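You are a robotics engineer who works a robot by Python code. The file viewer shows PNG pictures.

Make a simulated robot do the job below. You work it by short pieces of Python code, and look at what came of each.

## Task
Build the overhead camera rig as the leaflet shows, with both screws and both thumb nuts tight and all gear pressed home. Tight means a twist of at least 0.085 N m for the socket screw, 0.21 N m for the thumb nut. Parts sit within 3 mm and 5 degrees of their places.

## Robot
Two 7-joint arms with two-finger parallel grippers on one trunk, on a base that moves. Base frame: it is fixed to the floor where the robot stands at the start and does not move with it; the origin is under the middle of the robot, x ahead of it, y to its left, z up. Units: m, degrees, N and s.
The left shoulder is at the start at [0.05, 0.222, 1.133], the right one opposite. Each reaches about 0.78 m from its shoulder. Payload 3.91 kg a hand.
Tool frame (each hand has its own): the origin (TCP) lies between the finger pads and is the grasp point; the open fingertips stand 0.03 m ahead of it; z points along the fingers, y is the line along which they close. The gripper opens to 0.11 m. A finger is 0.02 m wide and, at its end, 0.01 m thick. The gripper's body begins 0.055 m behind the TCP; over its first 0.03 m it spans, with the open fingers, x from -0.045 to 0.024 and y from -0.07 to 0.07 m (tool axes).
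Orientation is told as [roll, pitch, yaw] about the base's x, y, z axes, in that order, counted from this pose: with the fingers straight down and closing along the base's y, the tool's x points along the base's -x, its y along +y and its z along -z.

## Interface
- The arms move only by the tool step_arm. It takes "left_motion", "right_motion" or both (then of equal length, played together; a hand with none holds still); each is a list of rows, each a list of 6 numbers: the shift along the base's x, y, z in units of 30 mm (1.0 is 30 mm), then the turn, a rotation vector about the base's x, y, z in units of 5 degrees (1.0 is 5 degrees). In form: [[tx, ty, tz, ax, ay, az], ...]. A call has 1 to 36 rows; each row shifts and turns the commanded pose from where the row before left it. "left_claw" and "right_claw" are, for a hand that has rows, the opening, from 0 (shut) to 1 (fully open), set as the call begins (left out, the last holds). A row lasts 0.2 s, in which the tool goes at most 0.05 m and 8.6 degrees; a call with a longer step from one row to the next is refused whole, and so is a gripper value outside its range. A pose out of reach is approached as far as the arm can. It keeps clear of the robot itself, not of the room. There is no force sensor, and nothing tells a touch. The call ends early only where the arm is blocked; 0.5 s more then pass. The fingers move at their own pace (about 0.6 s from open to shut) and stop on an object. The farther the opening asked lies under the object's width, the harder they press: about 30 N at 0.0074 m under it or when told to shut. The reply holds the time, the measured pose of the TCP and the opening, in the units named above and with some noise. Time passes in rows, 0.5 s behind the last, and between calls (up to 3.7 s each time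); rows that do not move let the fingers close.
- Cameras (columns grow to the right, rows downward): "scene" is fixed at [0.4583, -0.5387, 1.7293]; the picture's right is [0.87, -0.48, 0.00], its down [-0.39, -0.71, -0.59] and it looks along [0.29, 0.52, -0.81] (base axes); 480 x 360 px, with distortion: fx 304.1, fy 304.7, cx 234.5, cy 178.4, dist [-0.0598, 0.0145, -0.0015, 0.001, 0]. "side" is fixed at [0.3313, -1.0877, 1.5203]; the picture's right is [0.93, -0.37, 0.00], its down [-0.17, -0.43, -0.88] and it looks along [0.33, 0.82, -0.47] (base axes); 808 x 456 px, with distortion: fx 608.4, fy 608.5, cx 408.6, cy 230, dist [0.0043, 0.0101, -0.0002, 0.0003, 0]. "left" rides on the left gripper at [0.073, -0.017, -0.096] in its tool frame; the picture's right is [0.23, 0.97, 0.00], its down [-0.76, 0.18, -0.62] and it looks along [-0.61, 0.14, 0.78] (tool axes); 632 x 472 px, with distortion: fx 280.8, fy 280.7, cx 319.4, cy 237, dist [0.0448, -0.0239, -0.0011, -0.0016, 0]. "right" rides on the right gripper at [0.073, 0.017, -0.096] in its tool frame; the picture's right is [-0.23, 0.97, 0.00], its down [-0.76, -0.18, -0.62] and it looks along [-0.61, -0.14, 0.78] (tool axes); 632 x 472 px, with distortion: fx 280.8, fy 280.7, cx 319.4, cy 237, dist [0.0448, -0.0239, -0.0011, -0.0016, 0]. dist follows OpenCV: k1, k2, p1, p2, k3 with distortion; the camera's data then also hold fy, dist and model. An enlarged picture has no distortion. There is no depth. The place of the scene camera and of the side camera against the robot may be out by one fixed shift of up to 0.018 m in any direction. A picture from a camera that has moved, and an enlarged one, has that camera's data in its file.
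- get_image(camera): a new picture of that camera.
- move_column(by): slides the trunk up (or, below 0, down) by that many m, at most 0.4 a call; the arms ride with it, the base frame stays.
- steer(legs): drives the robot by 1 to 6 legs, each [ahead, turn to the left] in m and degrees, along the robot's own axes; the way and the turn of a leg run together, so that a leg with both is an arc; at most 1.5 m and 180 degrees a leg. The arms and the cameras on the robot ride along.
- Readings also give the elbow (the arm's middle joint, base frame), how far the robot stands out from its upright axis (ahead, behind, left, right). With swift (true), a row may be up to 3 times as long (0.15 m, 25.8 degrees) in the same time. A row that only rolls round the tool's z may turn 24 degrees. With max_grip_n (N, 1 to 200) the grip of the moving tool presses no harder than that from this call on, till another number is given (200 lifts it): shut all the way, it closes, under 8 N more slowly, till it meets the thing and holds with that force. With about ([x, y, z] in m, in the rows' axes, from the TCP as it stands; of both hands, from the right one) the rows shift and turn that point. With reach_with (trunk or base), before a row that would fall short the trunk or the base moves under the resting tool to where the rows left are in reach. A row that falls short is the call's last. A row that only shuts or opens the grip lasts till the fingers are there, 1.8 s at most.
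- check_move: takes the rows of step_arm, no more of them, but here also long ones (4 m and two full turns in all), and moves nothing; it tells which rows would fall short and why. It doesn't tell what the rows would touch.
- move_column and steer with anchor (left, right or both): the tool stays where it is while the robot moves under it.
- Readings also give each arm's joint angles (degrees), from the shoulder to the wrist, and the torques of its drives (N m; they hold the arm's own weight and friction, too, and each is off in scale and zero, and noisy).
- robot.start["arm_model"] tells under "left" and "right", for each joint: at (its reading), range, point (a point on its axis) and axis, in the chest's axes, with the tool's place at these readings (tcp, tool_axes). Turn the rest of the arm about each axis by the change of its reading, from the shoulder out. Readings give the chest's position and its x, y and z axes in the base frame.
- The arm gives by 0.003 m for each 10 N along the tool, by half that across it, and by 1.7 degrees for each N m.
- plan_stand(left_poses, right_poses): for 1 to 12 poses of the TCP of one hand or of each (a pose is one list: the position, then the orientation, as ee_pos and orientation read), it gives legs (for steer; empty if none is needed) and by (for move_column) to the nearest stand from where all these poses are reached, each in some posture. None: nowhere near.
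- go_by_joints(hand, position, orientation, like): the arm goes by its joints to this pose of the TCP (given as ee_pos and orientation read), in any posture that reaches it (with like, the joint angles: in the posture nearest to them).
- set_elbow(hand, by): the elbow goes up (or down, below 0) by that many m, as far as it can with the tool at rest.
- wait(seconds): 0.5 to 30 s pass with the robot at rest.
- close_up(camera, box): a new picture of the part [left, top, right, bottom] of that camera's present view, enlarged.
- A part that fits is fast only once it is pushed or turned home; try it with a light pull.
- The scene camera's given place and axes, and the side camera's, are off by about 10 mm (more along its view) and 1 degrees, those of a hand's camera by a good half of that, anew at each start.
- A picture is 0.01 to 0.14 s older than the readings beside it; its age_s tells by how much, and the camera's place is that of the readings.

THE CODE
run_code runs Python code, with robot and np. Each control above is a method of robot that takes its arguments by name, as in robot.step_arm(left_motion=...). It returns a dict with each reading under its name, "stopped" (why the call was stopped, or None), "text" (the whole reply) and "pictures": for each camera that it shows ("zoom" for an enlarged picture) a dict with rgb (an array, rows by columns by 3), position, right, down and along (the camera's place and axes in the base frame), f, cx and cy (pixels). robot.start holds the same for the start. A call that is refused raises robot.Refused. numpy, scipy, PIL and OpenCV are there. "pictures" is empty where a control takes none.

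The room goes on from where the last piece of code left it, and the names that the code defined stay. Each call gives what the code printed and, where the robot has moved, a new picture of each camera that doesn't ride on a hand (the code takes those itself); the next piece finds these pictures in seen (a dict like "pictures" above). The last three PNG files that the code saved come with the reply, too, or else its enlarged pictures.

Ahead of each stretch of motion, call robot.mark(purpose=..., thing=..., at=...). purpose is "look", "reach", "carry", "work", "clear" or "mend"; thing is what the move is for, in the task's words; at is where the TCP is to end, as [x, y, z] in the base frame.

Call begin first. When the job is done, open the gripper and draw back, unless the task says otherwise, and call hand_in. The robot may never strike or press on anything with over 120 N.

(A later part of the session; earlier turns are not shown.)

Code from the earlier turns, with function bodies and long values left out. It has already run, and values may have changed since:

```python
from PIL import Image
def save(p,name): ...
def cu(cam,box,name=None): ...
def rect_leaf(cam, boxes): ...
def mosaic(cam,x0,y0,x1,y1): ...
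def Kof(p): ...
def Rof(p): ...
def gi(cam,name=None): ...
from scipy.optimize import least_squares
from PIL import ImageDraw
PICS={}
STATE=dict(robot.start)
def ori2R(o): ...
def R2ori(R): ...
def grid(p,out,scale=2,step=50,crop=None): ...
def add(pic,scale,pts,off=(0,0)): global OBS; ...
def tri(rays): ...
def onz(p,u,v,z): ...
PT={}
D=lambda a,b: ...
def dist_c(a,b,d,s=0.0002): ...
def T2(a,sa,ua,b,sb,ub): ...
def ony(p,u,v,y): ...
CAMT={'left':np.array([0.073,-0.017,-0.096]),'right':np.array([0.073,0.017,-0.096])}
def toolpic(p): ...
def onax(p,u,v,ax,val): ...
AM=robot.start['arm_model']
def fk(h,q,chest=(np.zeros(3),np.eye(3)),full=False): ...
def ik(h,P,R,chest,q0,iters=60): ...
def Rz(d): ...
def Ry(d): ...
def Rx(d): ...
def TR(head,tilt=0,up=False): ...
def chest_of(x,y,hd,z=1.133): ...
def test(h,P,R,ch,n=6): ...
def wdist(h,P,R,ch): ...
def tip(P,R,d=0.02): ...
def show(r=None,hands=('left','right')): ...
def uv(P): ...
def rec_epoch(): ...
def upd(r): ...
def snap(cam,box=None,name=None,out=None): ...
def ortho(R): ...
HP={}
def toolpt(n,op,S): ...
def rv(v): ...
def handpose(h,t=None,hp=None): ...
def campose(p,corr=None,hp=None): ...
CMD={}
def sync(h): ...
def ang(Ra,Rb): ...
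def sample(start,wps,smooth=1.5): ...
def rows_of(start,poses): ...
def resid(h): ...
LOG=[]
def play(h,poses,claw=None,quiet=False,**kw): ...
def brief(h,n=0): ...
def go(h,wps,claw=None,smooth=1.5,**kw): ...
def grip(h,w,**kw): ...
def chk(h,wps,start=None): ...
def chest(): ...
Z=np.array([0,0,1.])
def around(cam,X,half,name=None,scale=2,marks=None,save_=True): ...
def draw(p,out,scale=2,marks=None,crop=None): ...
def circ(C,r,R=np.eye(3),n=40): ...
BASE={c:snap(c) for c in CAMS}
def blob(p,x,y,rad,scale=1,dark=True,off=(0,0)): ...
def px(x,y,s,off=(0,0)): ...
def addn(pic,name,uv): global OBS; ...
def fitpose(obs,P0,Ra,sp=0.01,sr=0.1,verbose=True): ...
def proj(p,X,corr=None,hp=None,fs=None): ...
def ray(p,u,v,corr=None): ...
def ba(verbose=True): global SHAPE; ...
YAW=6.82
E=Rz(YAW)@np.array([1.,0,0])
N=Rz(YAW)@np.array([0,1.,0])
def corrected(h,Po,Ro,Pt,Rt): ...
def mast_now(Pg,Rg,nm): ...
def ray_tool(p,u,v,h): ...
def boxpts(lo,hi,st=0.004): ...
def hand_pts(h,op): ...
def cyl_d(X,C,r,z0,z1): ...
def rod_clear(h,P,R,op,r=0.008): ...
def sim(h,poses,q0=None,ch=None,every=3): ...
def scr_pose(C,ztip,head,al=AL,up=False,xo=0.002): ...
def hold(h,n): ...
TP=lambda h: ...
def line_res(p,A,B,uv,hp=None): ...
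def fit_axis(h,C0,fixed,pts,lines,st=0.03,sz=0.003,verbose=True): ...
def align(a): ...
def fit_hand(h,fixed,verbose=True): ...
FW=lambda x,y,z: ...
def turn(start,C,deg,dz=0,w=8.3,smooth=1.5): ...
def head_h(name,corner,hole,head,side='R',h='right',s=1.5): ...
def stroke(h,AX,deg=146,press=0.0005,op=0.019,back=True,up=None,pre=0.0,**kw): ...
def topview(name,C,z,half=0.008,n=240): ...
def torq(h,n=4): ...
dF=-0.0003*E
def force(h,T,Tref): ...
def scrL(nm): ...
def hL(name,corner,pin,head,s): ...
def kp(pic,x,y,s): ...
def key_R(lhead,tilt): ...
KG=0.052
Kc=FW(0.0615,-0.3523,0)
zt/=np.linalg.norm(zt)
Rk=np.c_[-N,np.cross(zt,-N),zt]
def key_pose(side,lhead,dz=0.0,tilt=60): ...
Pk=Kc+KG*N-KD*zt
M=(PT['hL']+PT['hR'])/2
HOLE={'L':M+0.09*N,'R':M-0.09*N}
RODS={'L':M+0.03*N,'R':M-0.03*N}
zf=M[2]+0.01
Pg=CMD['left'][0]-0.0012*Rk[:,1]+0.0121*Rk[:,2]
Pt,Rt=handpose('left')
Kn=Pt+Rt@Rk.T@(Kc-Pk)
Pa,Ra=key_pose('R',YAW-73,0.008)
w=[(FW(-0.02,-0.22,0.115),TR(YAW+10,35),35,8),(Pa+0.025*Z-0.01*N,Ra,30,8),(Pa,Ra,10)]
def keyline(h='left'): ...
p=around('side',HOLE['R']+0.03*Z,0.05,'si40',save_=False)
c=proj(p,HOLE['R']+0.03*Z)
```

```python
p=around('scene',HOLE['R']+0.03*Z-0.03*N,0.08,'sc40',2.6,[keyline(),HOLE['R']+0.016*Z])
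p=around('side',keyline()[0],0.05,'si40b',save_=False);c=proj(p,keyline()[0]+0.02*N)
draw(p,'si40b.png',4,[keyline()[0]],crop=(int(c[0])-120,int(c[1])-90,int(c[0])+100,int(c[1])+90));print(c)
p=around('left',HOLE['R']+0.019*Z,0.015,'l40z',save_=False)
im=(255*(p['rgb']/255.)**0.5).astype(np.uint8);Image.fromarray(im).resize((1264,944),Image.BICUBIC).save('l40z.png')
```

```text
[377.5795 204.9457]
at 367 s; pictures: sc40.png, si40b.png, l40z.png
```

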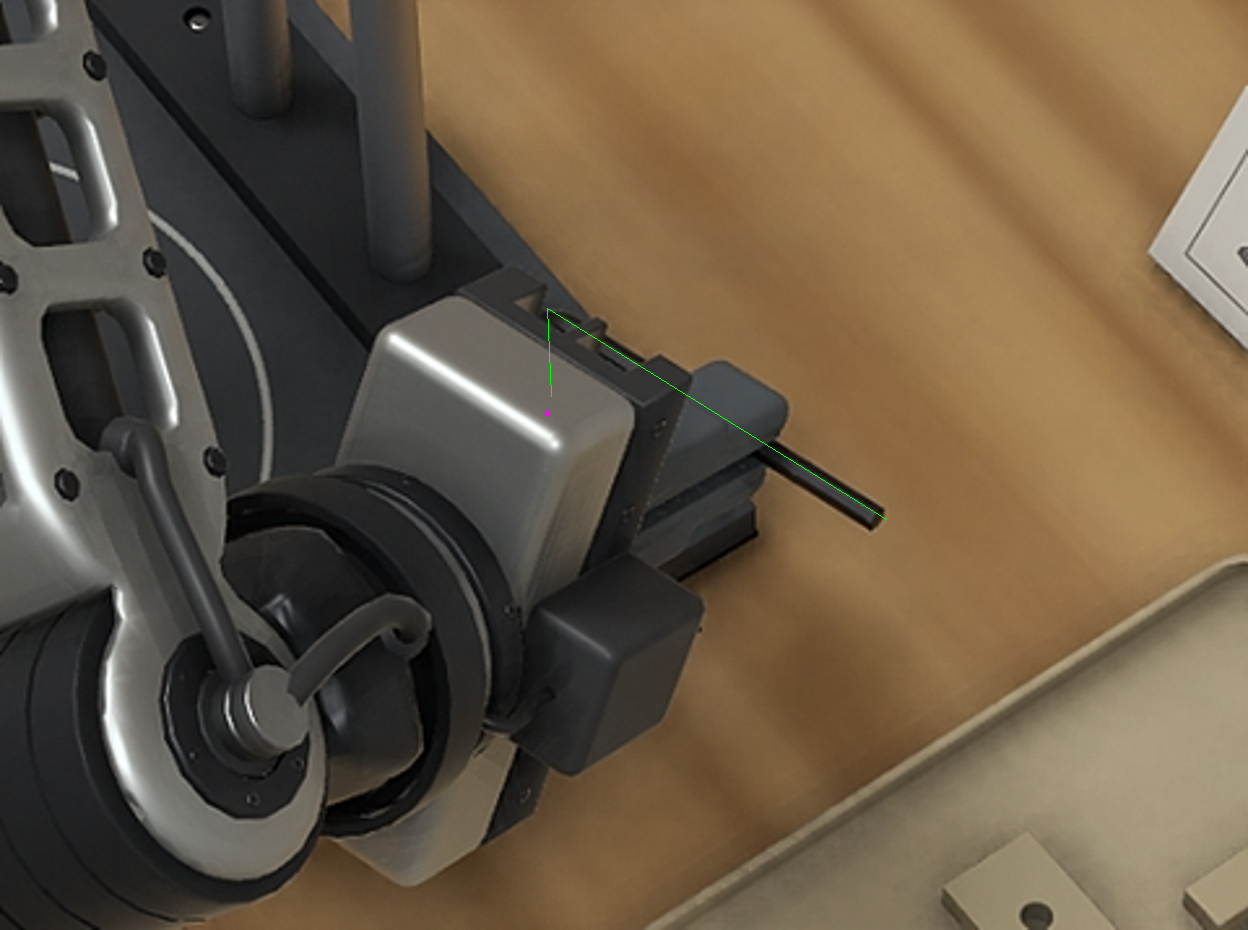

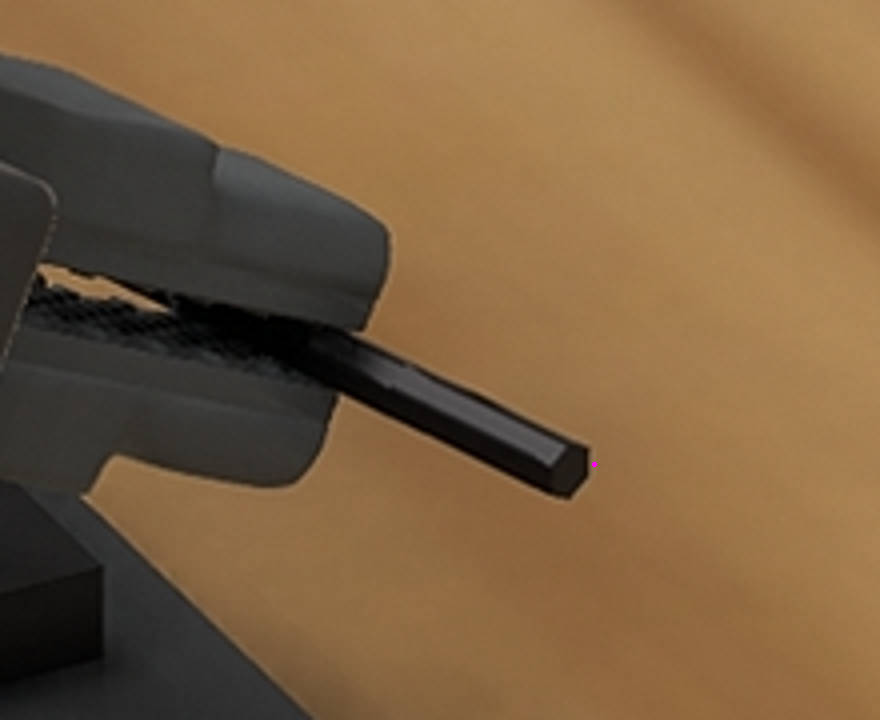

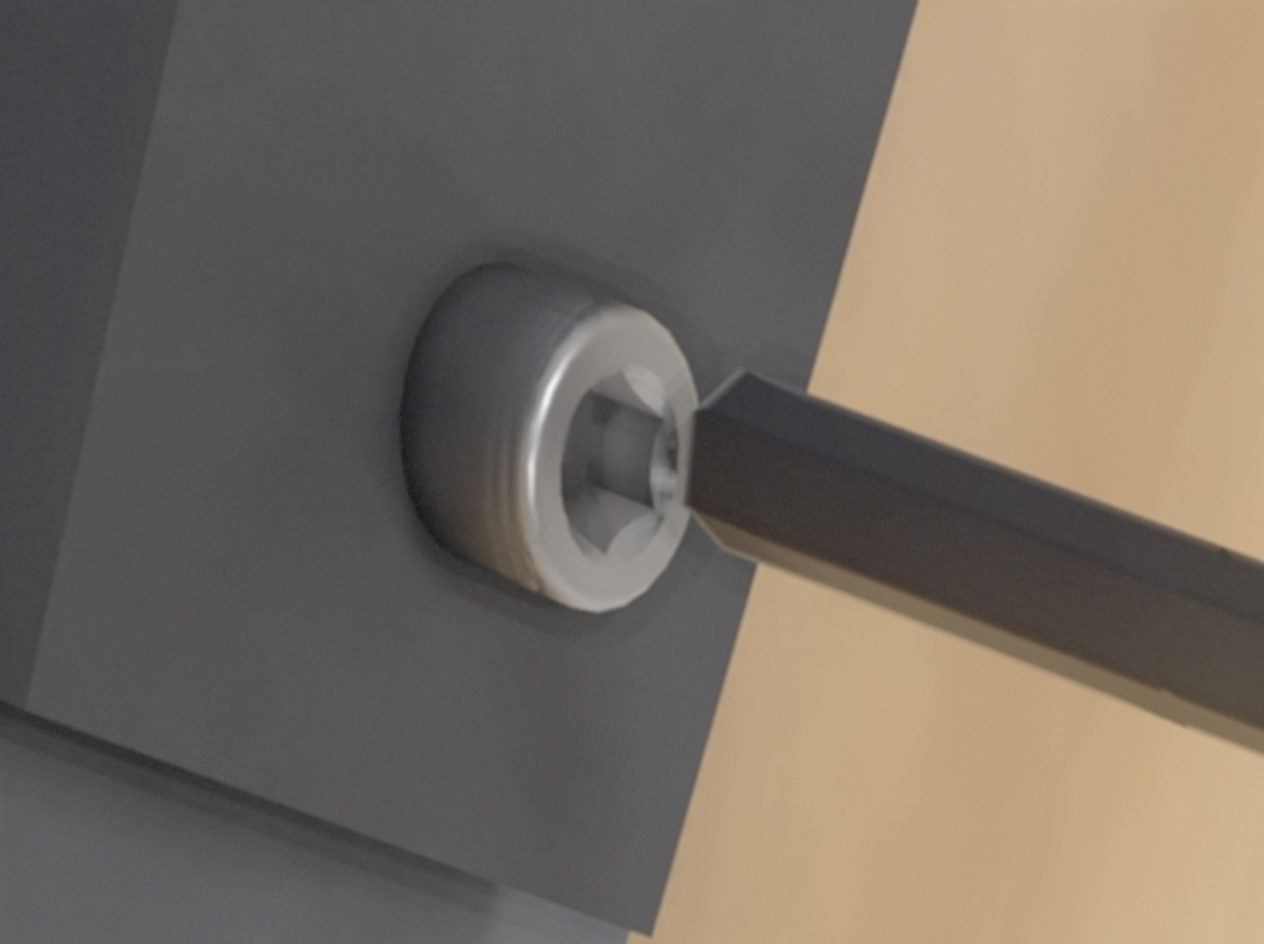

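```python
def fit_held(h,Po,Ro,fixed,pts,lines=(),sp=0.001,sr=0.02,verbose=True):
    "Po,Ro: guess of the held part's pose by the read hand pose. Gives its fitted world pose."
    t=STATE['t'];HP.pop((h,t),None);Ph,Rh=handpose(h);Pl=Rh.T@(Po-Ph);Rl=Rh.T@Ro
    sg=lambda k:0.5*max(1,PICS[k]['f']/1000) if PICS[k]['cam'] in CAMT else 0.5
    def pose(x):
        hp=dict(HP);hp[(h,t)]=x[:6];P,R=handpose(h,t,hp);return hp,P+R@Pl+x[6:9],rv(x[9:])@R@Rl
    def res(x):
        hp,P,R=pose(x);r=[]
        for k,X,uv in fixed: r+=list((proj(PICS[k],X,hp=hp)-uv)/sg(k))
        for k,X,uv in pts: r+=list((proj(PICS[k],P+R@np.array(X),hp=hp)-uv)/sg(k))
        for k,A,B,uv in lines: r.append(line_res(PICS[k],P+R@np.array(A),P+R@np.array(B),uv,hp)/sg(k))
        return np.r_[r,x[:3]/0.0009,x[3:6]/0.0015,x[6:9]/sp,x[9:]/sr]
    s=least_squares(res,np.zeros(12),x_scale=1e-3);x=s.x;hp,P,R=pose(x);HP[(h,t)]=x[:6].copy()
    if verbose: print('hand-cmd',np.round((handpose(h)[0]-CMD[h][0])*1000,2),'in hand',np.round(x[6:9]*1000,2),np.round(np.degrees(x[9:]),2),'res',np.round(s.fun[:-12],1))
    return P,R
KR=np.c_[E,N,Z]
def key_guess():
    HP.pop(('left',STATE['t']),None);Pt,Rt=handpose('left');return Pt+Rt@Rk.T@(Kc-Pk),Rt@Rk.T@KR
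V=0.00289
Po,Ro=fit_held('left',*key_guess(),
 [('l40z',HOLE['R']+0.016*Z,px(615,462,2)),('l40',FW(-.018,-.105,.01)+dF,px(196,514,1.8)),('l40',FW(.018,-.105,.01)+dF,px(511,629,1.8)),('l40',FW(-.018,-.105,0)+dF,px(89,466,1.8))],
 [('l40z',(.034,-V,0),px(745,371,2)),('l40z',(.034,V,0),px(725,552,2)),('l40z',(.034,-V/2,.0025),px(695,411,2)),('l40z',(.034,V/2,.0025),px(686,506,2)),('si40b',(0,.0925,0),px(569,472,4,(257,114))),('sc40',(0,.0925,0),px(878,519,2.6))],
 [('l40',(0,0,0),(0,.05,0),px(883,849,1.8)),('l40',(0,0,0),(0,.05,0),px(915,700,1.8)),('l40z',(0,0,0),(.034,0,0),px(1264,660,2)),('sc40',(0,0,0),(0,.09,0),px(790,463,2.6))])
tipK=Po+Ro@np.array([.034,0,0]);print('tip - socket (E,N,Z)',Rz(-YAW)@(tipK-HOLE['R']-0.016*Z)*1000,'short leg dir',Ro[:,0],'long head',np.degrees(np.arctan2(Ro[1,1],Ro[0,1]))-YAW)
vs=[onz(PICS['l40z'],*px(x,y,2),M[2]+0.016) for x,y in((624,371),(662,419),(656,511),(606,554))];c_=(vs[0]+vs[3])/2
print([round((np.degrees(np.arctan2(*(v-c_)[1::-1]))-YAW)%60,1) for v in vs],[round(np.linalg.norm(v-c_)*1000,2) for v in vs])
```

```text
hand-cmd [-0.7   0.36 -0.9 ] in hand [ 1.46  1.54 -0.61] [-0.16 -1.24 -0.68] res [ 1.3  0.8  0.2  0.1  0.3 -0.8 -1.8  0.1 -0.4 -0.2  0.4 -1.3 -0.1  1.7 -0.  -0.7  1.6 -2.2 -0.4  1.8 -1.7  1.7  0.2 -2. ]
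tip - socket (E,N,Z) [1.7517 1.6273 3.5362] short leg dir [ 0.0248 -0.0024 -0.9997] long head -73.57870927096064
[np.float64(46.1), np.float64(48.2), np.float64(46.1), np.float64(46.1)] [np.float64(2.96), np.float64(2.84), np.float64(3.02), np.float64(2.96)]
at 367 s; pictures: none, as the robot has not moved
```

```python
def bright(p,out,scale=2,g=0.5,marks=None):
    q=dict(p);q['rgb']=(255*(p['rgb']/255.)**g).astype(np.uint8);draw(q,out,scale,marks)
def zbox(h,X,half=53):
    q=dict(BASE[h],t=STATE['t']);c=proj(q,X);return [c[0]-half,c[1]-half*.75,c[0]+half,c[1]+half*.75]
P,R=CMD['left'];P1=P-0.0014*E-0.0015*N
bk=zbox('left',tipK)
T0=np.array(STATE['left_joint torques'])
go('left',[(P1-0.001*Z,R,2),(P1-0.0062*Z,R,2)],smooth=1)
p=snap('left',bk,'l41z');bright(p,'l41z.png',1.6)
force('left',STATE['left_joint torques'],T0)
```

```text
t367.9 n5 left [0.7324, -0.0323, 0.8939] res [-0.3  1.2  0.7] [ 0.03 -0.31  0.08] op 4.0 q [72, 53, -106, 99, 25, -101, 41] tq [9.13, 1.08, 3.56, 0.7, -0.22, -0.38, 0.05] elb [0.6  0.16 1.13] cz 1.1893
force of the hand [-0.7  0.5 -2.6]
at 368 s; pictures: scene, side, l41z.png
```

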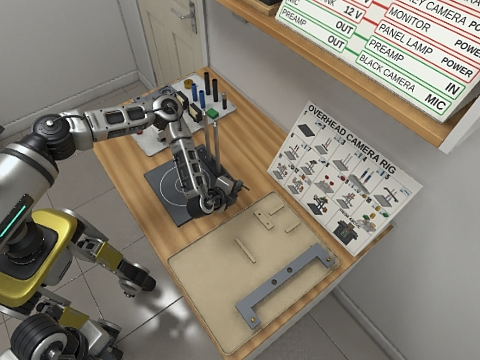

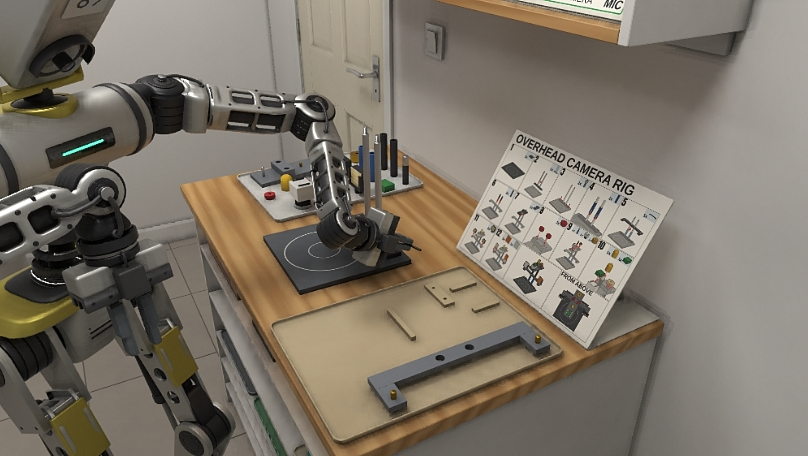

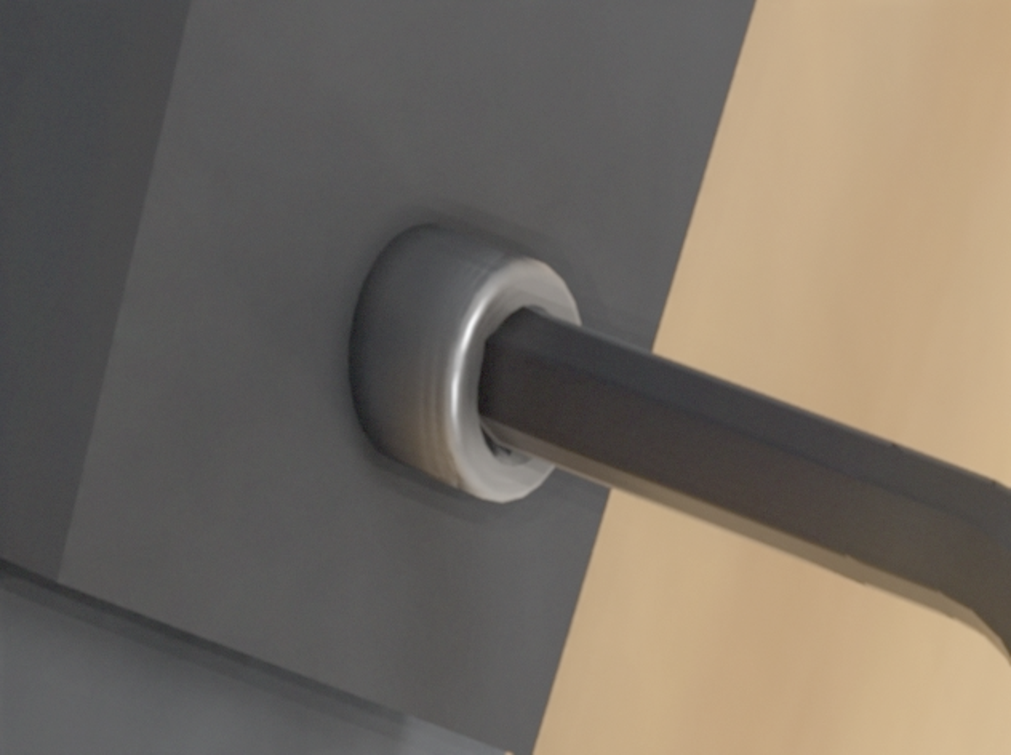

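```python
P,R=CMD['left'];l=-R[:,0]
go('left',[(P+0.0005*l-0.0005*Z,R,0.5),(P+0.0005*l-0.002*Z,R,1)],smooth=1)
p=snap('left',bk,'l42z');bright(p,'l42z.png',1.6)
force('left',STATE['left_joint torques'],T0)
```

```text
t368.9 n4 left [0.733, -0.0337, 0.8891] res [ 0.1  0.2 -2.1] [-0.01 -0.22  0.08] op 4.0 q [72, 52, -106, 99, 25, -101, 41] tq [9.09, 1.36, 3.96, 0.61, -0.12, -0.45, 0.03] elb [0.6  0.15 1.12] cz 1.1893
force of the hand [-0.9  0.8 -2.3]
at 369 s; pictures: scene, side, l42z.png
```

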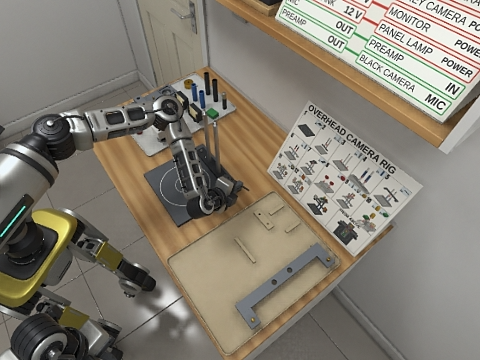

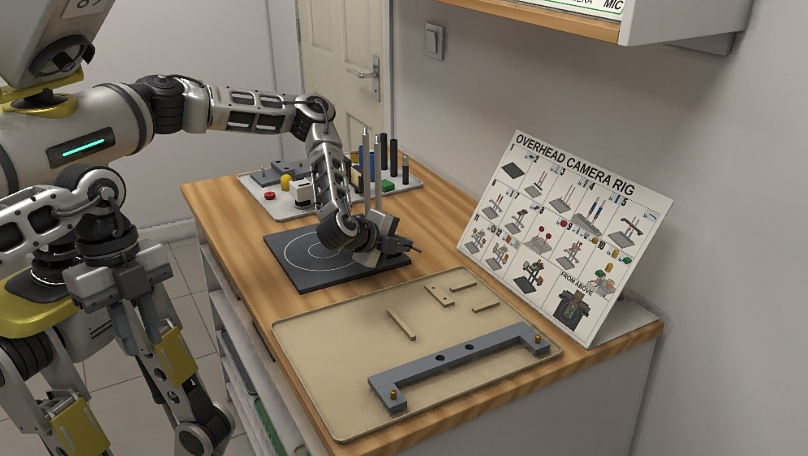

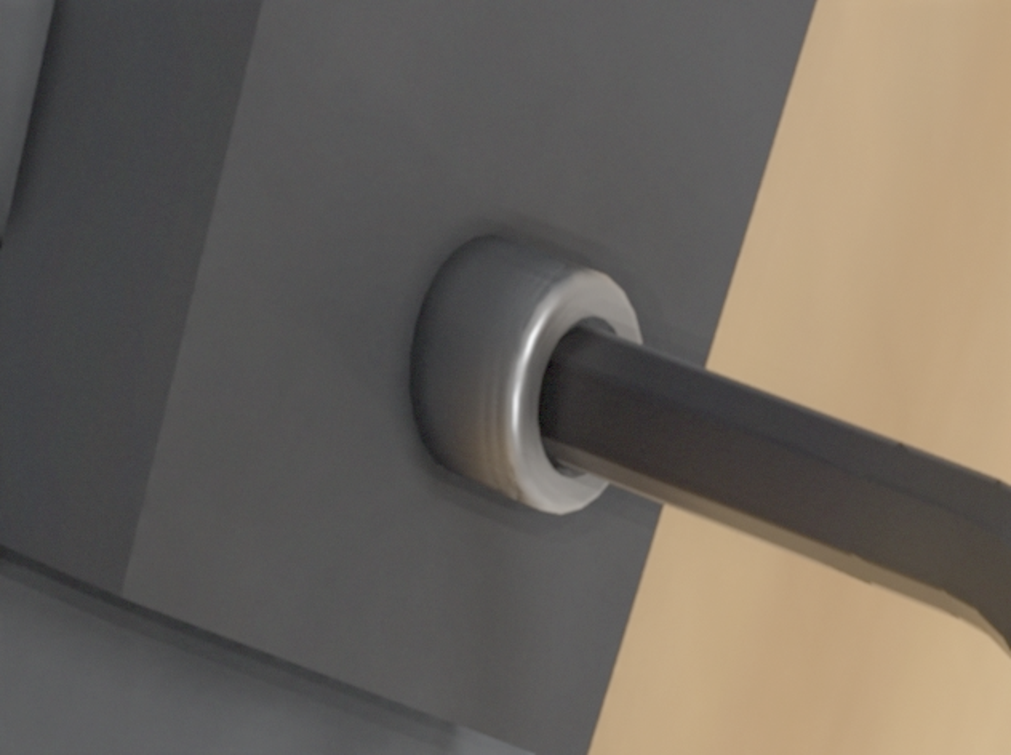

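```python
def wrench(h,T,Tref,C):
    p,Rt,pts,axs=fk(h,STATE[h+'_joint angles'],chest(),True);J=np.c_[np.cross(axs,C-pts),axs];s=np.array([.3,.3,.2,.15,.06,.06,.02])
    A=np.vstack([J/s[:,None],np.diag(1/np.array([8,8,8,.06,.06,1.]))]);b=np.r_[(np.array(T)-Tref)/s,np.zeros(6)]
    x=np.linalg.lstsq(A,b,rcond=None)[0];sd=np.sqrt(np.diag(np.linalg.inv(A.T@A)));print('F',np.round(x[:3],1),'M',np.round(x[3:],3),'twist sd %.3f'%sd[5]);return x
P,R=CMD['left']
robot.mark(purpose='work',thing='socket screw (right), with the hex key',at=P.tolist())
go('left',[(P-0.0008*Z,R,1)],smooth=1,quiet=True)
Tb=torq('left',3)
P,R=CMD['left'];AXK=P+R@Rk.T@(Kc-Pk);AXK=AXK+(tipK-(handpose('left',366.7)[0]+handpose('left',366.7)[1]@Rk.T@(Kc+0.034*E-Pk)))*0.7;print((AXK-HOLE['R'])*1000)
bw=zbox('left',P+R@Rk.T@(Kc+0.012*E+0.015*N-Pk),90)
k0=snap('left',bw);s0=around('side',keyline()[0]+0.02*N-0.01*E,0.05,save_=False);sbox=None
play('left',turn(CMD['left'],AXK,-15,0,w=3,smooth=1))
T1=torq('left',3);wrench('left',T1,Tb,HOLE['R']+0.014*Z)
k1=snap('left',bw,'l43')
Image.fromarray((255*(np.hstack([k0['rgb'],k1['rgb']])/255.)**0.5).astype(np.uint8)).save('a.png')
```

```text
left J7 [0.09 0.09 0.1 ] mean [ 8.83   1.683  3.373  1.013  0.227 -0.45   0.093]
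[ 0.5294 -1.1074 45.5812]
t372.5 n6 left [0.718, -0.0303, 0.8896] res [ 0.   1.4 -0.8] [ 0.24 -0.27  0.18] op 4.0 q [72, 59, -110, 110, 14, -94, 37] tq [7.94, 2.05, 3.16, 1.45, 0.08, -0.32, -0.06] elb [0.6  0.19 1.13] cz 1.1893
left J7 [0.03 0.04 0.05] mean [ 7.697  2.047  3.137  1.347  0.117 -0.427  0.04 ]
F [-0.4  0.8 -0.2] M [-0.06  -0.071 -0.241] twist sd 0.080
at 374 s; pictures: scene, side, a.png
```

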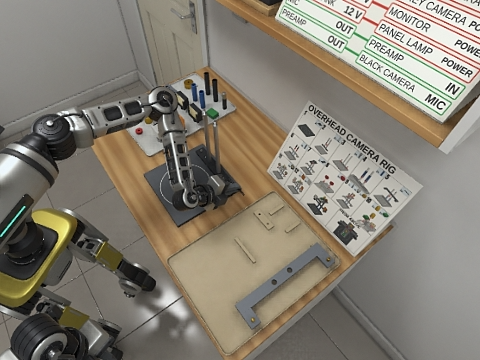

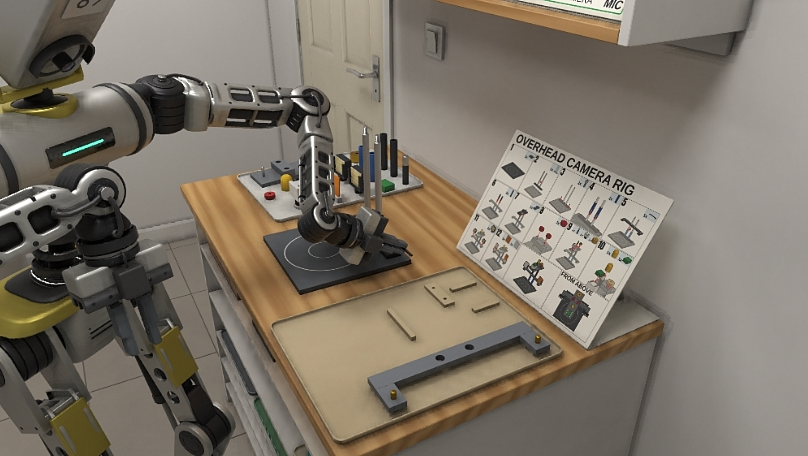

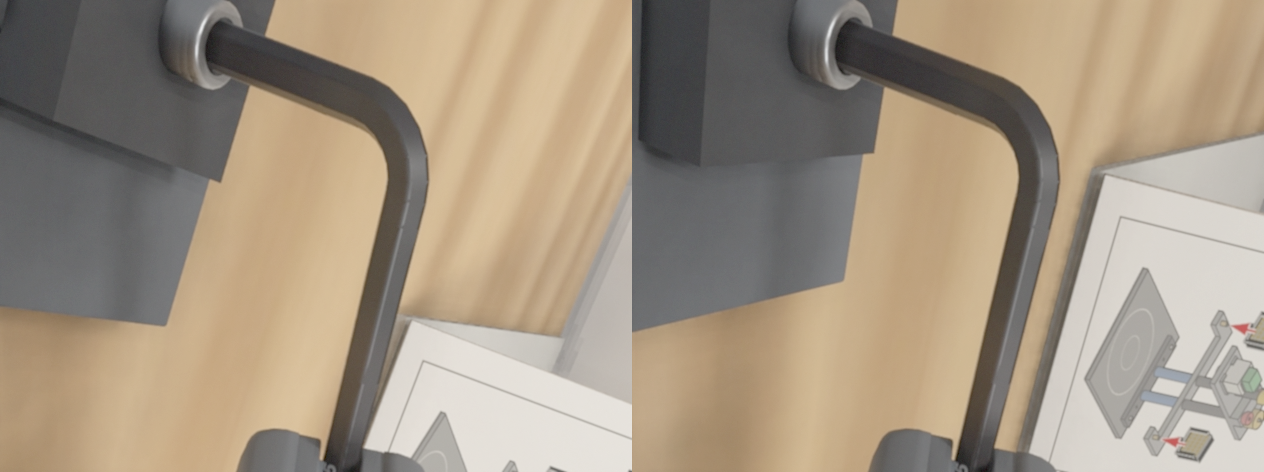

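```python
def frames(h,q):
    m=AM[h];R=np.eye(3);t=np.zeros(3);pts=[];axs=[];Rs=[]
    for i in range(7):
        a=np.array(m['axis'][i]);a=a/np.linalg.norm(a);p=np.array(m['point'][i]);pts.append(R@p+t);axs.append(R@a)
        Ri=rv(a*np.radians(q[i]-m['at'][i]));t=R@(p-Ri@p)+t;R=R@Ri;Rs.append(R)
    return np.array(pts),np.array(axs),Rs
def greg(h,q):
    pts,axs,Rs=frames(h,q);Y=np.zeros((7,28))
    for i in range(7):
        for j in range(i+1):
            u=np.cross(9.81*Z,axs[j]);Y[j,4*i]=u@(pts[i]-pts[j]);Y[j,4*i+1:4*i+4]=u@Rs[i]
    return Y
GD={'left':[],'right':[]}
for h,c,s in LOG:
    if h=='left' and s['t']<367 and not(217<s['t']<349 and s['left_opening']<0.012): GD['left'].append((s['left_joint angles'],s['left_joint torques'],s['t']))
GD['left']+=[(robot.start['left_joint angles'],robot.start['left_joint torques'],0),([14.2,103.9,-1.5,101.6,106.1,-99.5,16.9],[4.86,9.65,5.12,-1.17,0.03,-0.01,0.0],211.8)]
SIG=np.array([.5,.5,.3,.3,.12,.12,.035])
def gfit(h):
    A=np.vstack([np.c_[greg(h,q),np.eye(7)]/SIG[:,None] for q,T,t in GD[h]]);b=np.concatenate([np.array(T)/SIG for q,T,t in GD[h]])
    pr=np.r_[np.tile([1.5,.1,.1,.1],7),SIG];A2=np.vstack([A,np.diag(1/pr)]);x=np.linalg.lstsq(A2,np.r_[b,np.zeros(35)],rcond=None)[0]
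    print(len(GD[h]),'rms',np.round(((A@x-b).reshape(-1,7)*SIG).std(0),3));return x
GP={'left':gfit('left')}
def grav(h,q=None): return np.c_[greg(h,STATE[h+'_joint angles'] if q is None else q),np.eye(7)]@GP[h]
print('base-model',np.round(Tb-grav('left',[72,52,-106,99,25,-101,41]),3));print('now-model',np.round(T1-grav('left'),3));wrench('left',T1,grav('left'),HOLE['R']+0.014*Z)
play('left',turn(CMD['left'],AXK,-15,0,w=3,smooth=1))
T2_=torq('left',3);print('now-model',np.round(T2_-grav('left'),3));wrench('left',T2_,grav('left'),HOLE['R']+0.014*Z)
k2=snap('left',bw,'l44')
Image.fromarray((255*(np.hstack([k1['rgb'],k2['rgb']])/255.)**0.5).astype(np.uint8)).save('a.png')
```

```text
23 rms [0.425 0.31  0.141 0.193 0.074 0.069 0.031]
base-model [-1.937  0.116 -1.01   0.442  0.936  0.055  0.08 ]
now-model [-1.889  0.316 -1.233  0.493  0.876  0.039  0.027]
F [-2.5  2.1 -2.2] M [ 0.002  0.008 -0.133] twist sd 0.080
t375.5 n6 left [0.7046, -0.0254, 0.89] res [ 0.4  0.3 -0.4] [ 0.07 -0.31 -0.02] op 4.0 q [72, 67, -115, 117, 2, -83, 33] tq [5.78, 2.14, 2.52, 2.0, 0.11, -0.28, -0.06] elb [0.59 0.23 1.15] cz 1.1944
left J7 [-0.02  0.    0.02] mean [ 6.063  2.163  2.583  1.863  0.187 -0.32   0.   ]
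now-model [-2.219  0.209 -1.689  0.722  0.982  0.097 -0.013]
F [-3.3  2.7 -2. ] M [ 0.013  0.004 -0.245] twist sd 0.081
at 377 s; pictures: scene, side, a.png
```

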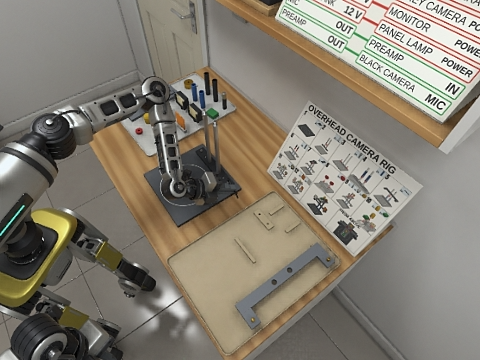

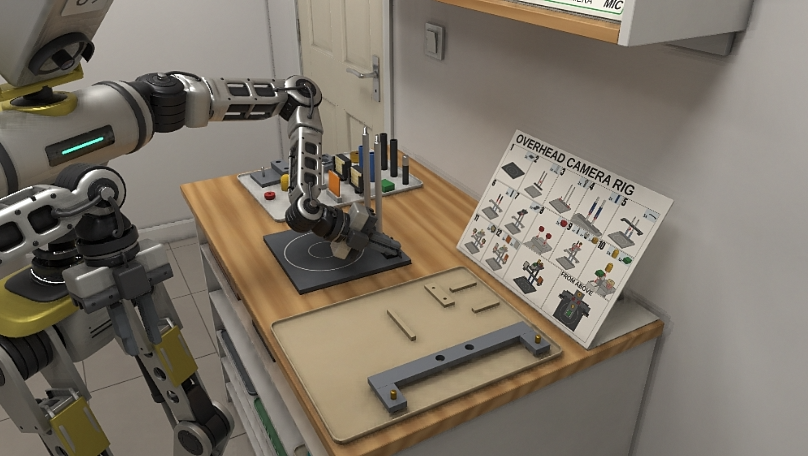

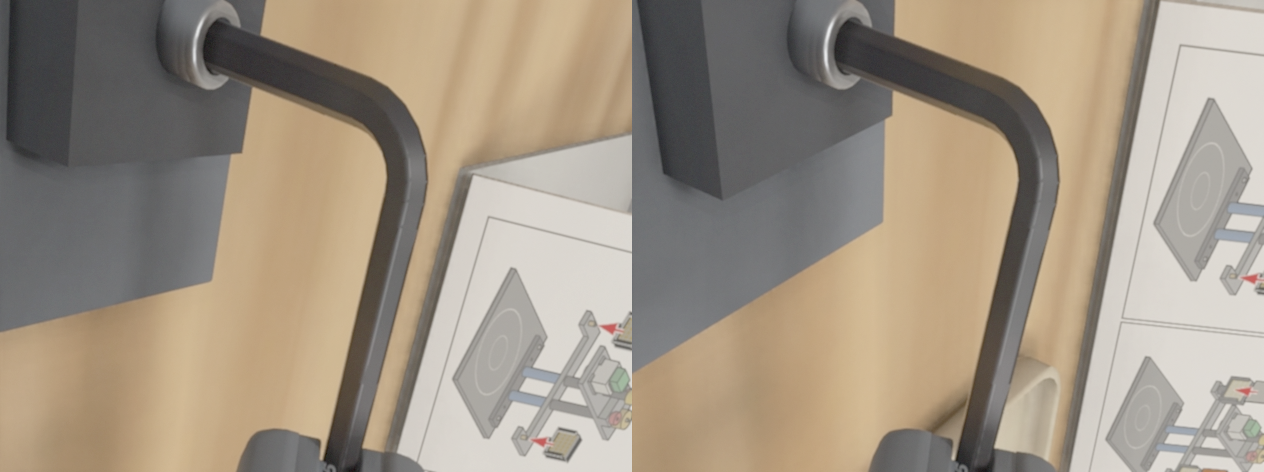

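```python
T2b=(T2_*3+torq('left',3)*3)/6;g2=grav('left')
play('left',turn(CMD['left'],AXK,3,0,w=3,smooth=1))
T3=torq('left',5);wrench('left',T2b-g2,T3-grav('left'),HOLE['R']+0.014*Z)
print('diff',np.round(T2b-g2-T3+grav('left'),3))
```

```text
left J7 [0.01 0.   0.01] mean [ 6.113  2.197  2.637  1.803  0.17  -0.36   0.007]
t379.3 n2 left [0.7051, -0.0258, 0.8899] res [-1.7  1.3 -0.5] [-0.12 -0.29 -0.42] op 4.0 q [72, 66, -114, 116, 4, -85, 34] tq [5.71, 2.5, 2.79, 0.84, 0.29, -0.49, 0.15] elb [0.6  0.22 1.14] cz 1.1945
left J7 [0.11 0.1  0.1  0.1  0.1 ] mean [ 6.19   2.688  2.582  1.058  0.242 -0.42   0.102]
F [-1.9 -0.1  1.4] M [-0.    -0.003 -0.184] twist sd 0.081
diff [ 0.135 -0.505  0.038  0.738 -0.06   0.069 -0.099]
at 382 s; pictures: scene, side
```

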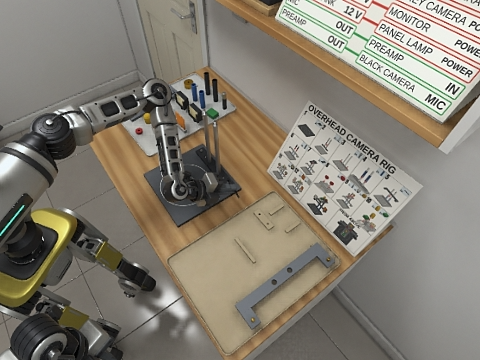

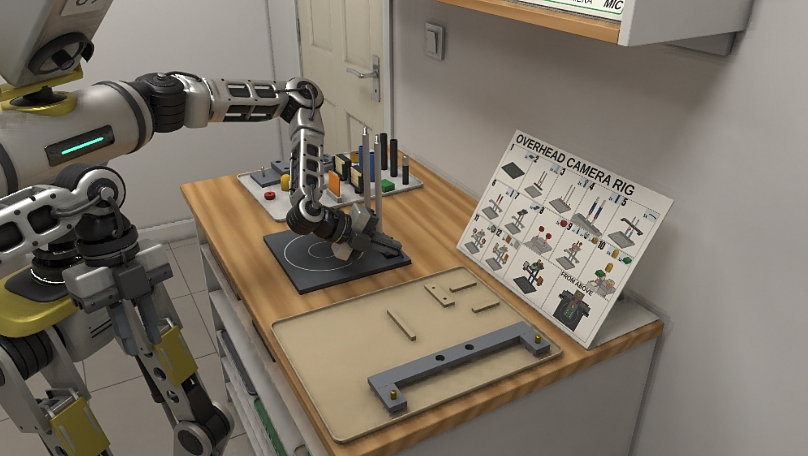

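```python
KP=np.array([Rk.T@(X-Pk) for X in list(np.linspace(Kc,Kc+0.0925*N,10))+list(np.linspace(Kc,Kc+0.034*E,5))])
def key_clear(P,R):
    X=KP@R.T+P;return min(cyl_d(X,C,0.011,M[2],M[2]+0.263).min() for C in RODS.values())
P,R=CMD['left'];off=AXK-HOLE['R'];off[2]=0
dzk=(P+R@Rk.T@(Kc-Pk))[2]-(M[2]+0.047);print('cmd height over nominal',dzk)
Pa,Ra=key_pose('L',YAW-156,0.0065)
w=[(P+0.006*Z,R,3),(P+0.016*Z-0.004*E,R,8),(P+0.03*Z-0.055*E+0.01*N,key_R(YAW-112,60),25),(FW(-0.105,0.02,0.10),key_R(YAW-140,60),28,6),(Pa+0.014*Z-0.012*E,Ra,25,6),(Pa,Ra,8)]
ps=sample(CMD['left'],w);print([round(min(rod_clear('left',*p,0.005),key_clear(*p))*1000) for p in ps])
q=sim('left',ps+turn(ps[-1],HOLE['L'],-35),every=2);chk('left',w+[key_pose('L',YAW-190)])
```

```text
cmd height over nominal -0.001000000000000112
[50, 50, 50, 50, 53, 58, 52, 40, 37, 45, 39, 36, 33, 39, 46, 45, 41, 40]
0 [  72.   66. -114.  116.    5.  -85.   33.] err 0.0 elb [0.59 0.22 1.14] wr [ 0.54 -0.02  0.99]
2 [  73.   66. -113.  117.    5.  -85.   33.] err 0.0 elb [0.59 0.22 1.15] wr [ 0.54 -0.02  0.99]
4 [  74.   69. -115.  124.    2.  -86.   30.] err 0.0 elb [0.59 0.24 1.15] wr [ 0.52 -0.    1.01]
6 [  73.   80. -119.  134.   -9.  -79.   26.] err 0.0 elb [0.57 0.28 1.16] wr [0.49 0.05 1.02]
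8 [  71.   99. -123.  138.  -25.  -57.   24.] err 0.0 elb [0.51 0.36 1.19] wr [0.49 0.13 1.02]
10 [  70.  117. -125.  135.  -47.  -32.   32.] err 0.0 elb [0.43 0.41 1.23] wr [0.49 0.21 1.02]
12 [ 104.  144. -132.  125.  -73.   15.   38.] err 0.0 elb [0.3  0.42 1.13] wr [0.52 0.28 1.02]
14 [ 108.  144. -129.  111.  -50.   33.   10.] err 0.0 elb [0.3  0.42 1.11] wr [0.56 0.33 1.01]
16 [ 111.  143. -130.  106.  -49.   36.    8.] err 0.0 elb [0.31 0.42 1.1 ] wr [0.57 0.34 1.  ]
18 [ 113.  142. -130.  103.  -48.   40.    5.] err 0.0 elb [0.32 0.42 1.1 ] wr [0.58 0.34 0.99]
20 [ 117.  136. -129.   91.  -45.   59.   -5.] err 0.0 elb [0.35 0.41 1.09] wr [0.62 0.37 0.99]
22 [ 121.  128. -132.   78.  -43.   76.  -15.] err 0.0 elb [0.39 0.4  1.09] wr [0.66 0.39 0.99]
23 [ 122.  126. -133.   75.  -43.   79.  -17.] err 0.0 elb [0.4 0.4 1.1] wr [0.67 0.39 0.99]
every row is in reach
at 382 s; pictures: scene, side
```

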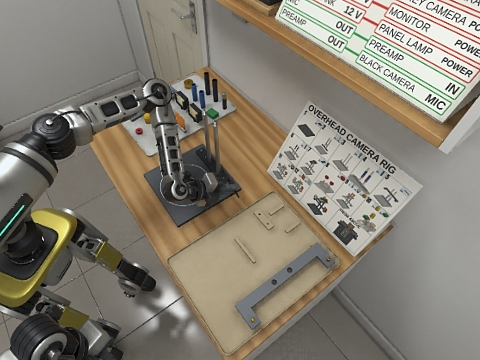

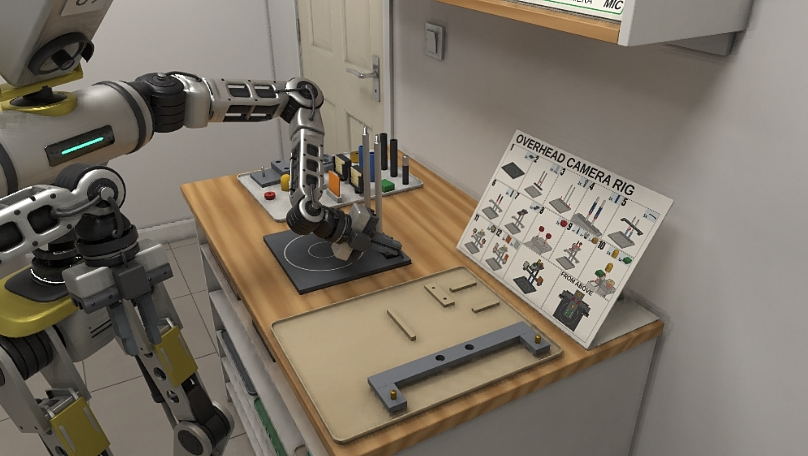

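```python
robot.mark(purpose='carry',thing='hex key',at=key_pose('L',YAW-156)[0].tolist())
play('left',ps)
GD['left'].append((STATE['left_joint angles'],STATE['left_joint torques'],STATE['t']))
p=around('left',HOLE['L']+0.025*Z,0.04,'l45',save_=False);bright(p,'l45.png',1.6,0.6,[keyline(),circ(HOLE['L']+0.016*Z,0.005)])
p=around('left',HOLE['L']+0.019*Z,0.015,'l45z',save_=False);bright(p,'l45z.png',2)
p=around('side',HOLE['L']+0.03*Z-0.03*E,0.05,'si45',save_=False)
c=proj(p,HOLE['L']+0.03*Z-0.035*E);cr45=(int(c[0])-170,int(c[1])-90,int(c[0])+130,int(c[1])+90);print(cr45)
q=dict(p);q['rgb']=(255*(p['rgb']/255.)**0.6).astype(np.uint8);draw(q,'si45.png',4,[HOLE['L']+0.016*Z],crop=cr45)
```

```text
t386.0 n18 left [0.6551, 0.1965, 0.8966] res [-0.8  0.2 -1.3] [ 0.   -0.    0.18] op 4.0 q [109, 141, -131, 106, -46, 34, 5] tq [-3.41, -3.03, 4.79, 2.2, 0.47, -0.17, 0.0] elb [0.32 0.42 1.11] cz 1.1926
(222, 142, 522, 322)
at 386 s; pictures: scene, side, l45.png, l45z.png, si45.png
```

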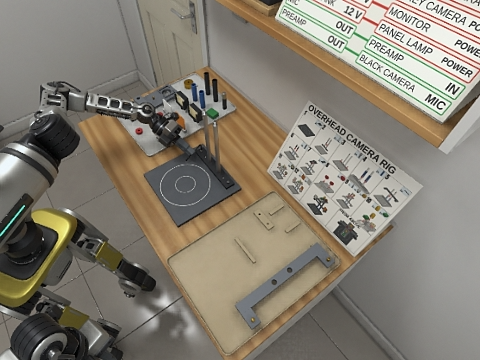

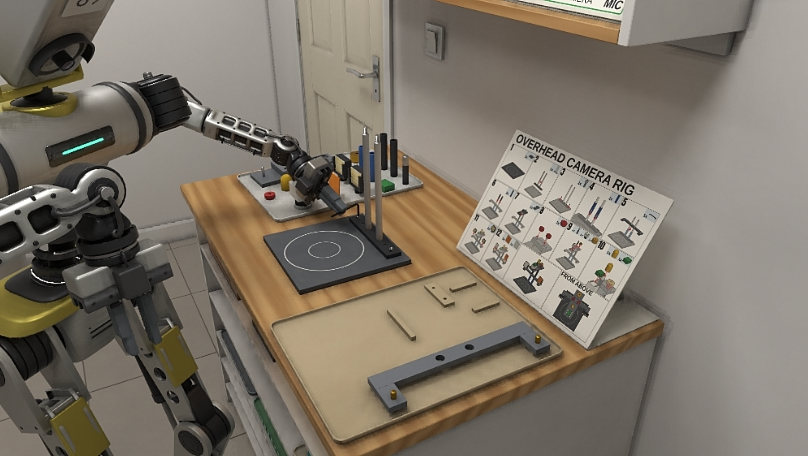

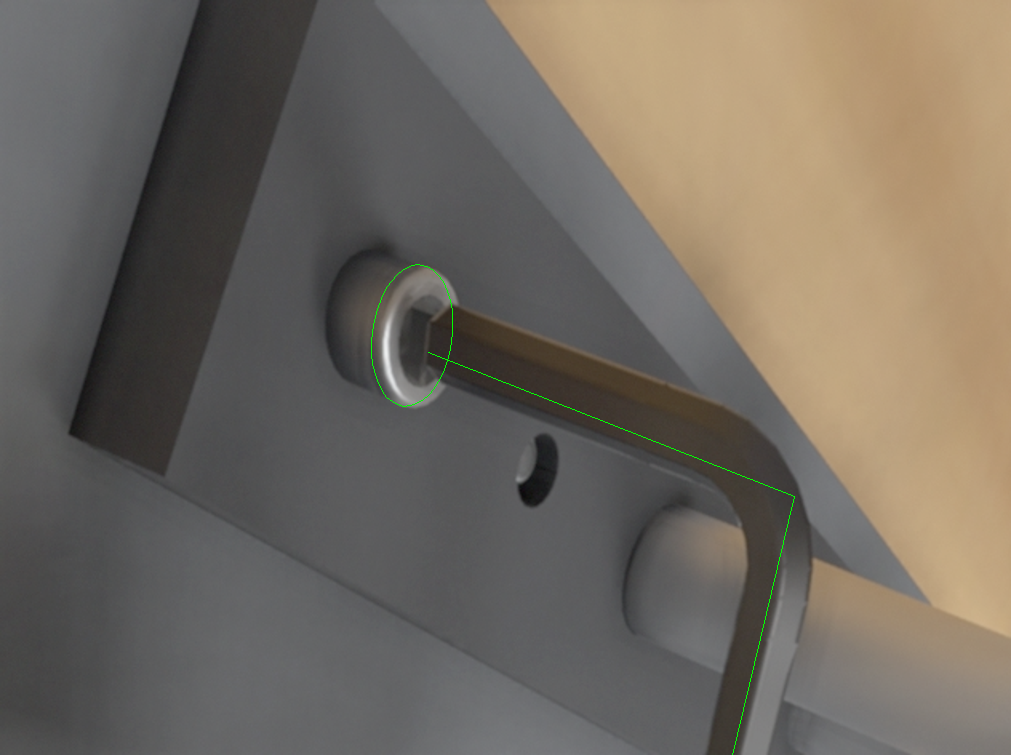

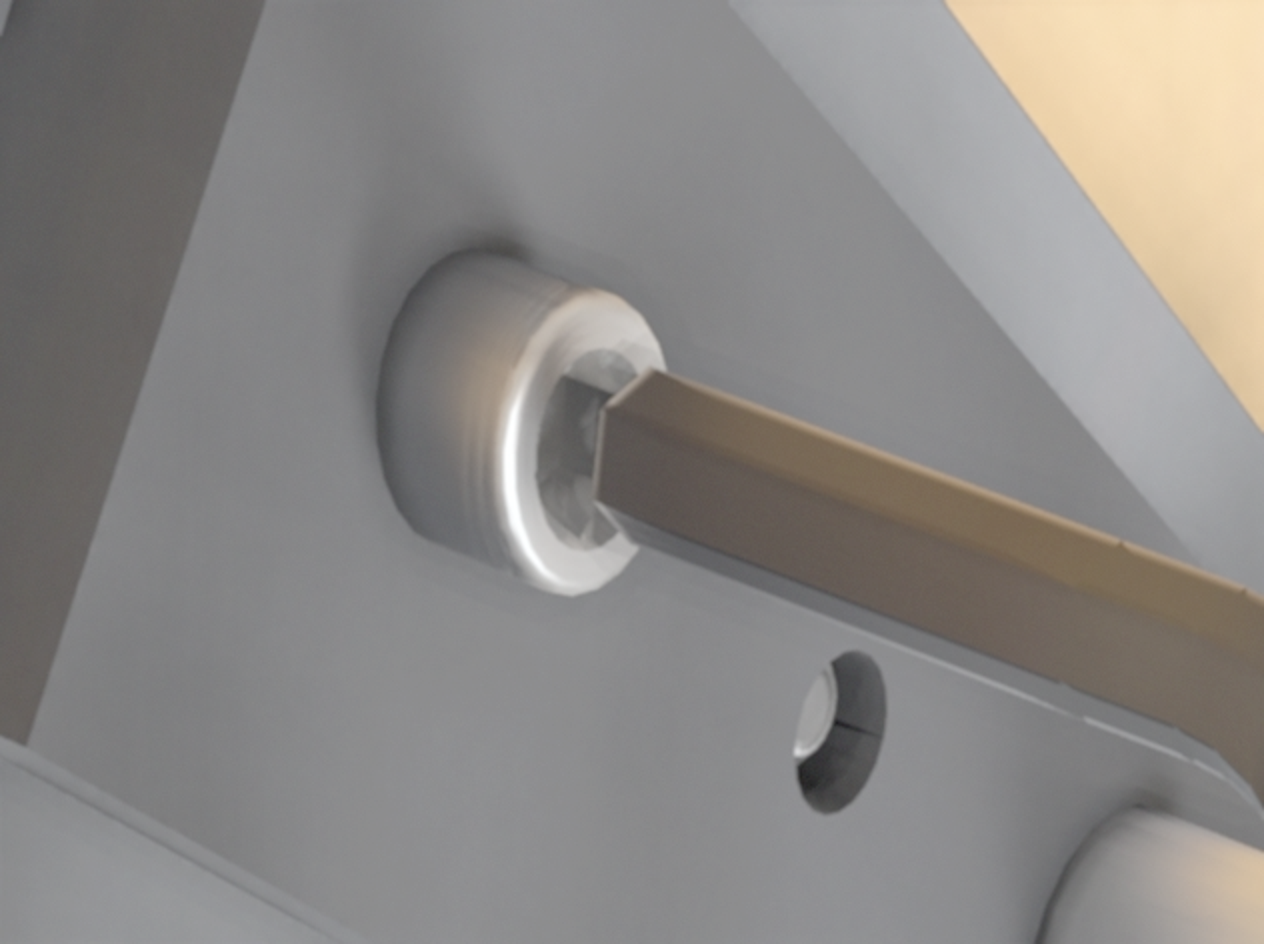

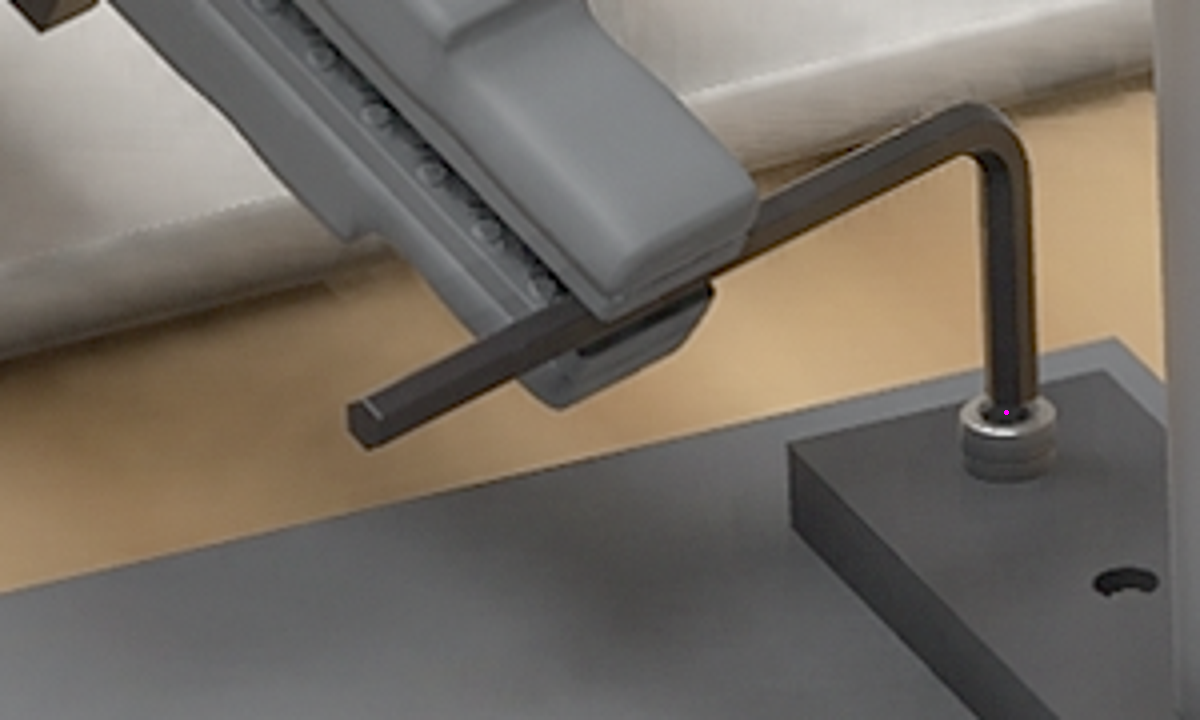

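```python
o45=cr45[:2]
Po,Ro=fit_held('left',*key_guess(),
 [('l45z',HOLE['L']+0.016*Z,px(591,447,2)),('l45',FW(-.018,.105,.01)+dF,px(165,475,1.6)),('l45',FW(-.018,.105,0)+dF,px(69,433,1.6)),('l45z',FW(0,.06,.01)+dF,px(840,731.5,2))],
 [('l45z',(.034,-V,0),px(656,369,2)),('l45z',(.034,V,0),px(636,546,2)),('l45z',(.034,-V/2,.0025),px(606,406,2)),('l45z',(.034,V/2,.0025),px(596,500,2)),('si45',(0,.0925,0),px(366,424,4,o45))],
 [('l45',(0,0,0),(0,.05,0),px(739,754,1.6)),('l45',(0,0,0),(0,.05,0),px(772,620,1.6)),('l45z',(0,0,0),(.034,0,0),px(1121,632,2)),('si45',(0,0,0),(.034,0,0),px(1010,380,4,o45)),('si45',(0,0,0),(.034,0,0),px(1005,200,4,o45)),('si45',(0,0,0),(0,.09,0),px(850,186,4,o45))],sp=0.0015)
tipK=Po+Ro@np.array([.034,0,0]);print('tip - socket (E,N,Z)',Rz(-YAW)@(tipK-HOLE['L']-0.016*Z)*1000,'short leg dir',Ro[:,0],'long head',np.degrees(np.arctan2(Ro[1,1],Ro[0,1]))-YAW)
print(proj(PICS['si45'],HOLE['L']+0.016*Z),px(1008,413,4,o45))
def hexview(name,C,z,n=400,head=None):
    im=Image.fromarray(topview(name,C,z,0.006,n));d=ImageDraw.Draw(im)
    if head is not None:
        pts=[(n/2-np.sin(np.radians(head+60*k))*n/2*3.0/6,n/2-np.cos(np.radians(head+60*k))*n/2*3.0/6) for k in range(7)];d.line(pts,fill=(0,255,0))
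    return np.array(im)
Image.fromarray(np.hstack([hexview(k,HOLE['L'],zf+0.006,head=-156) for k in('l35z','l36z','l45z')])).save('a.png')
```

```text
hand-cmd [-1.04  0.64 -2.14] in hand [ 1.84 -1.26 -0.54] [-2.03 -0.33 -0.32] res [ 1.2  2.7  0.8 -0.4 -1.  -1.3 -0.2 -2.2 -1.  -1.4  0.2 -1.6 -0.7  2.1  0.2 -0.4 -0.7 -0.1  1.8 -0.5  1.9  4.   1.1 -1.5]
tip - socket (E,N,Z) [ 0.8567 -1.6198  0.9461] short leg dir [ 0.0073 -0.0335 -0.9994] long head -156.08519661868038
[473.0001 244.5747] (473.5, 244.75)
at 386 s; pictures: a.png
```

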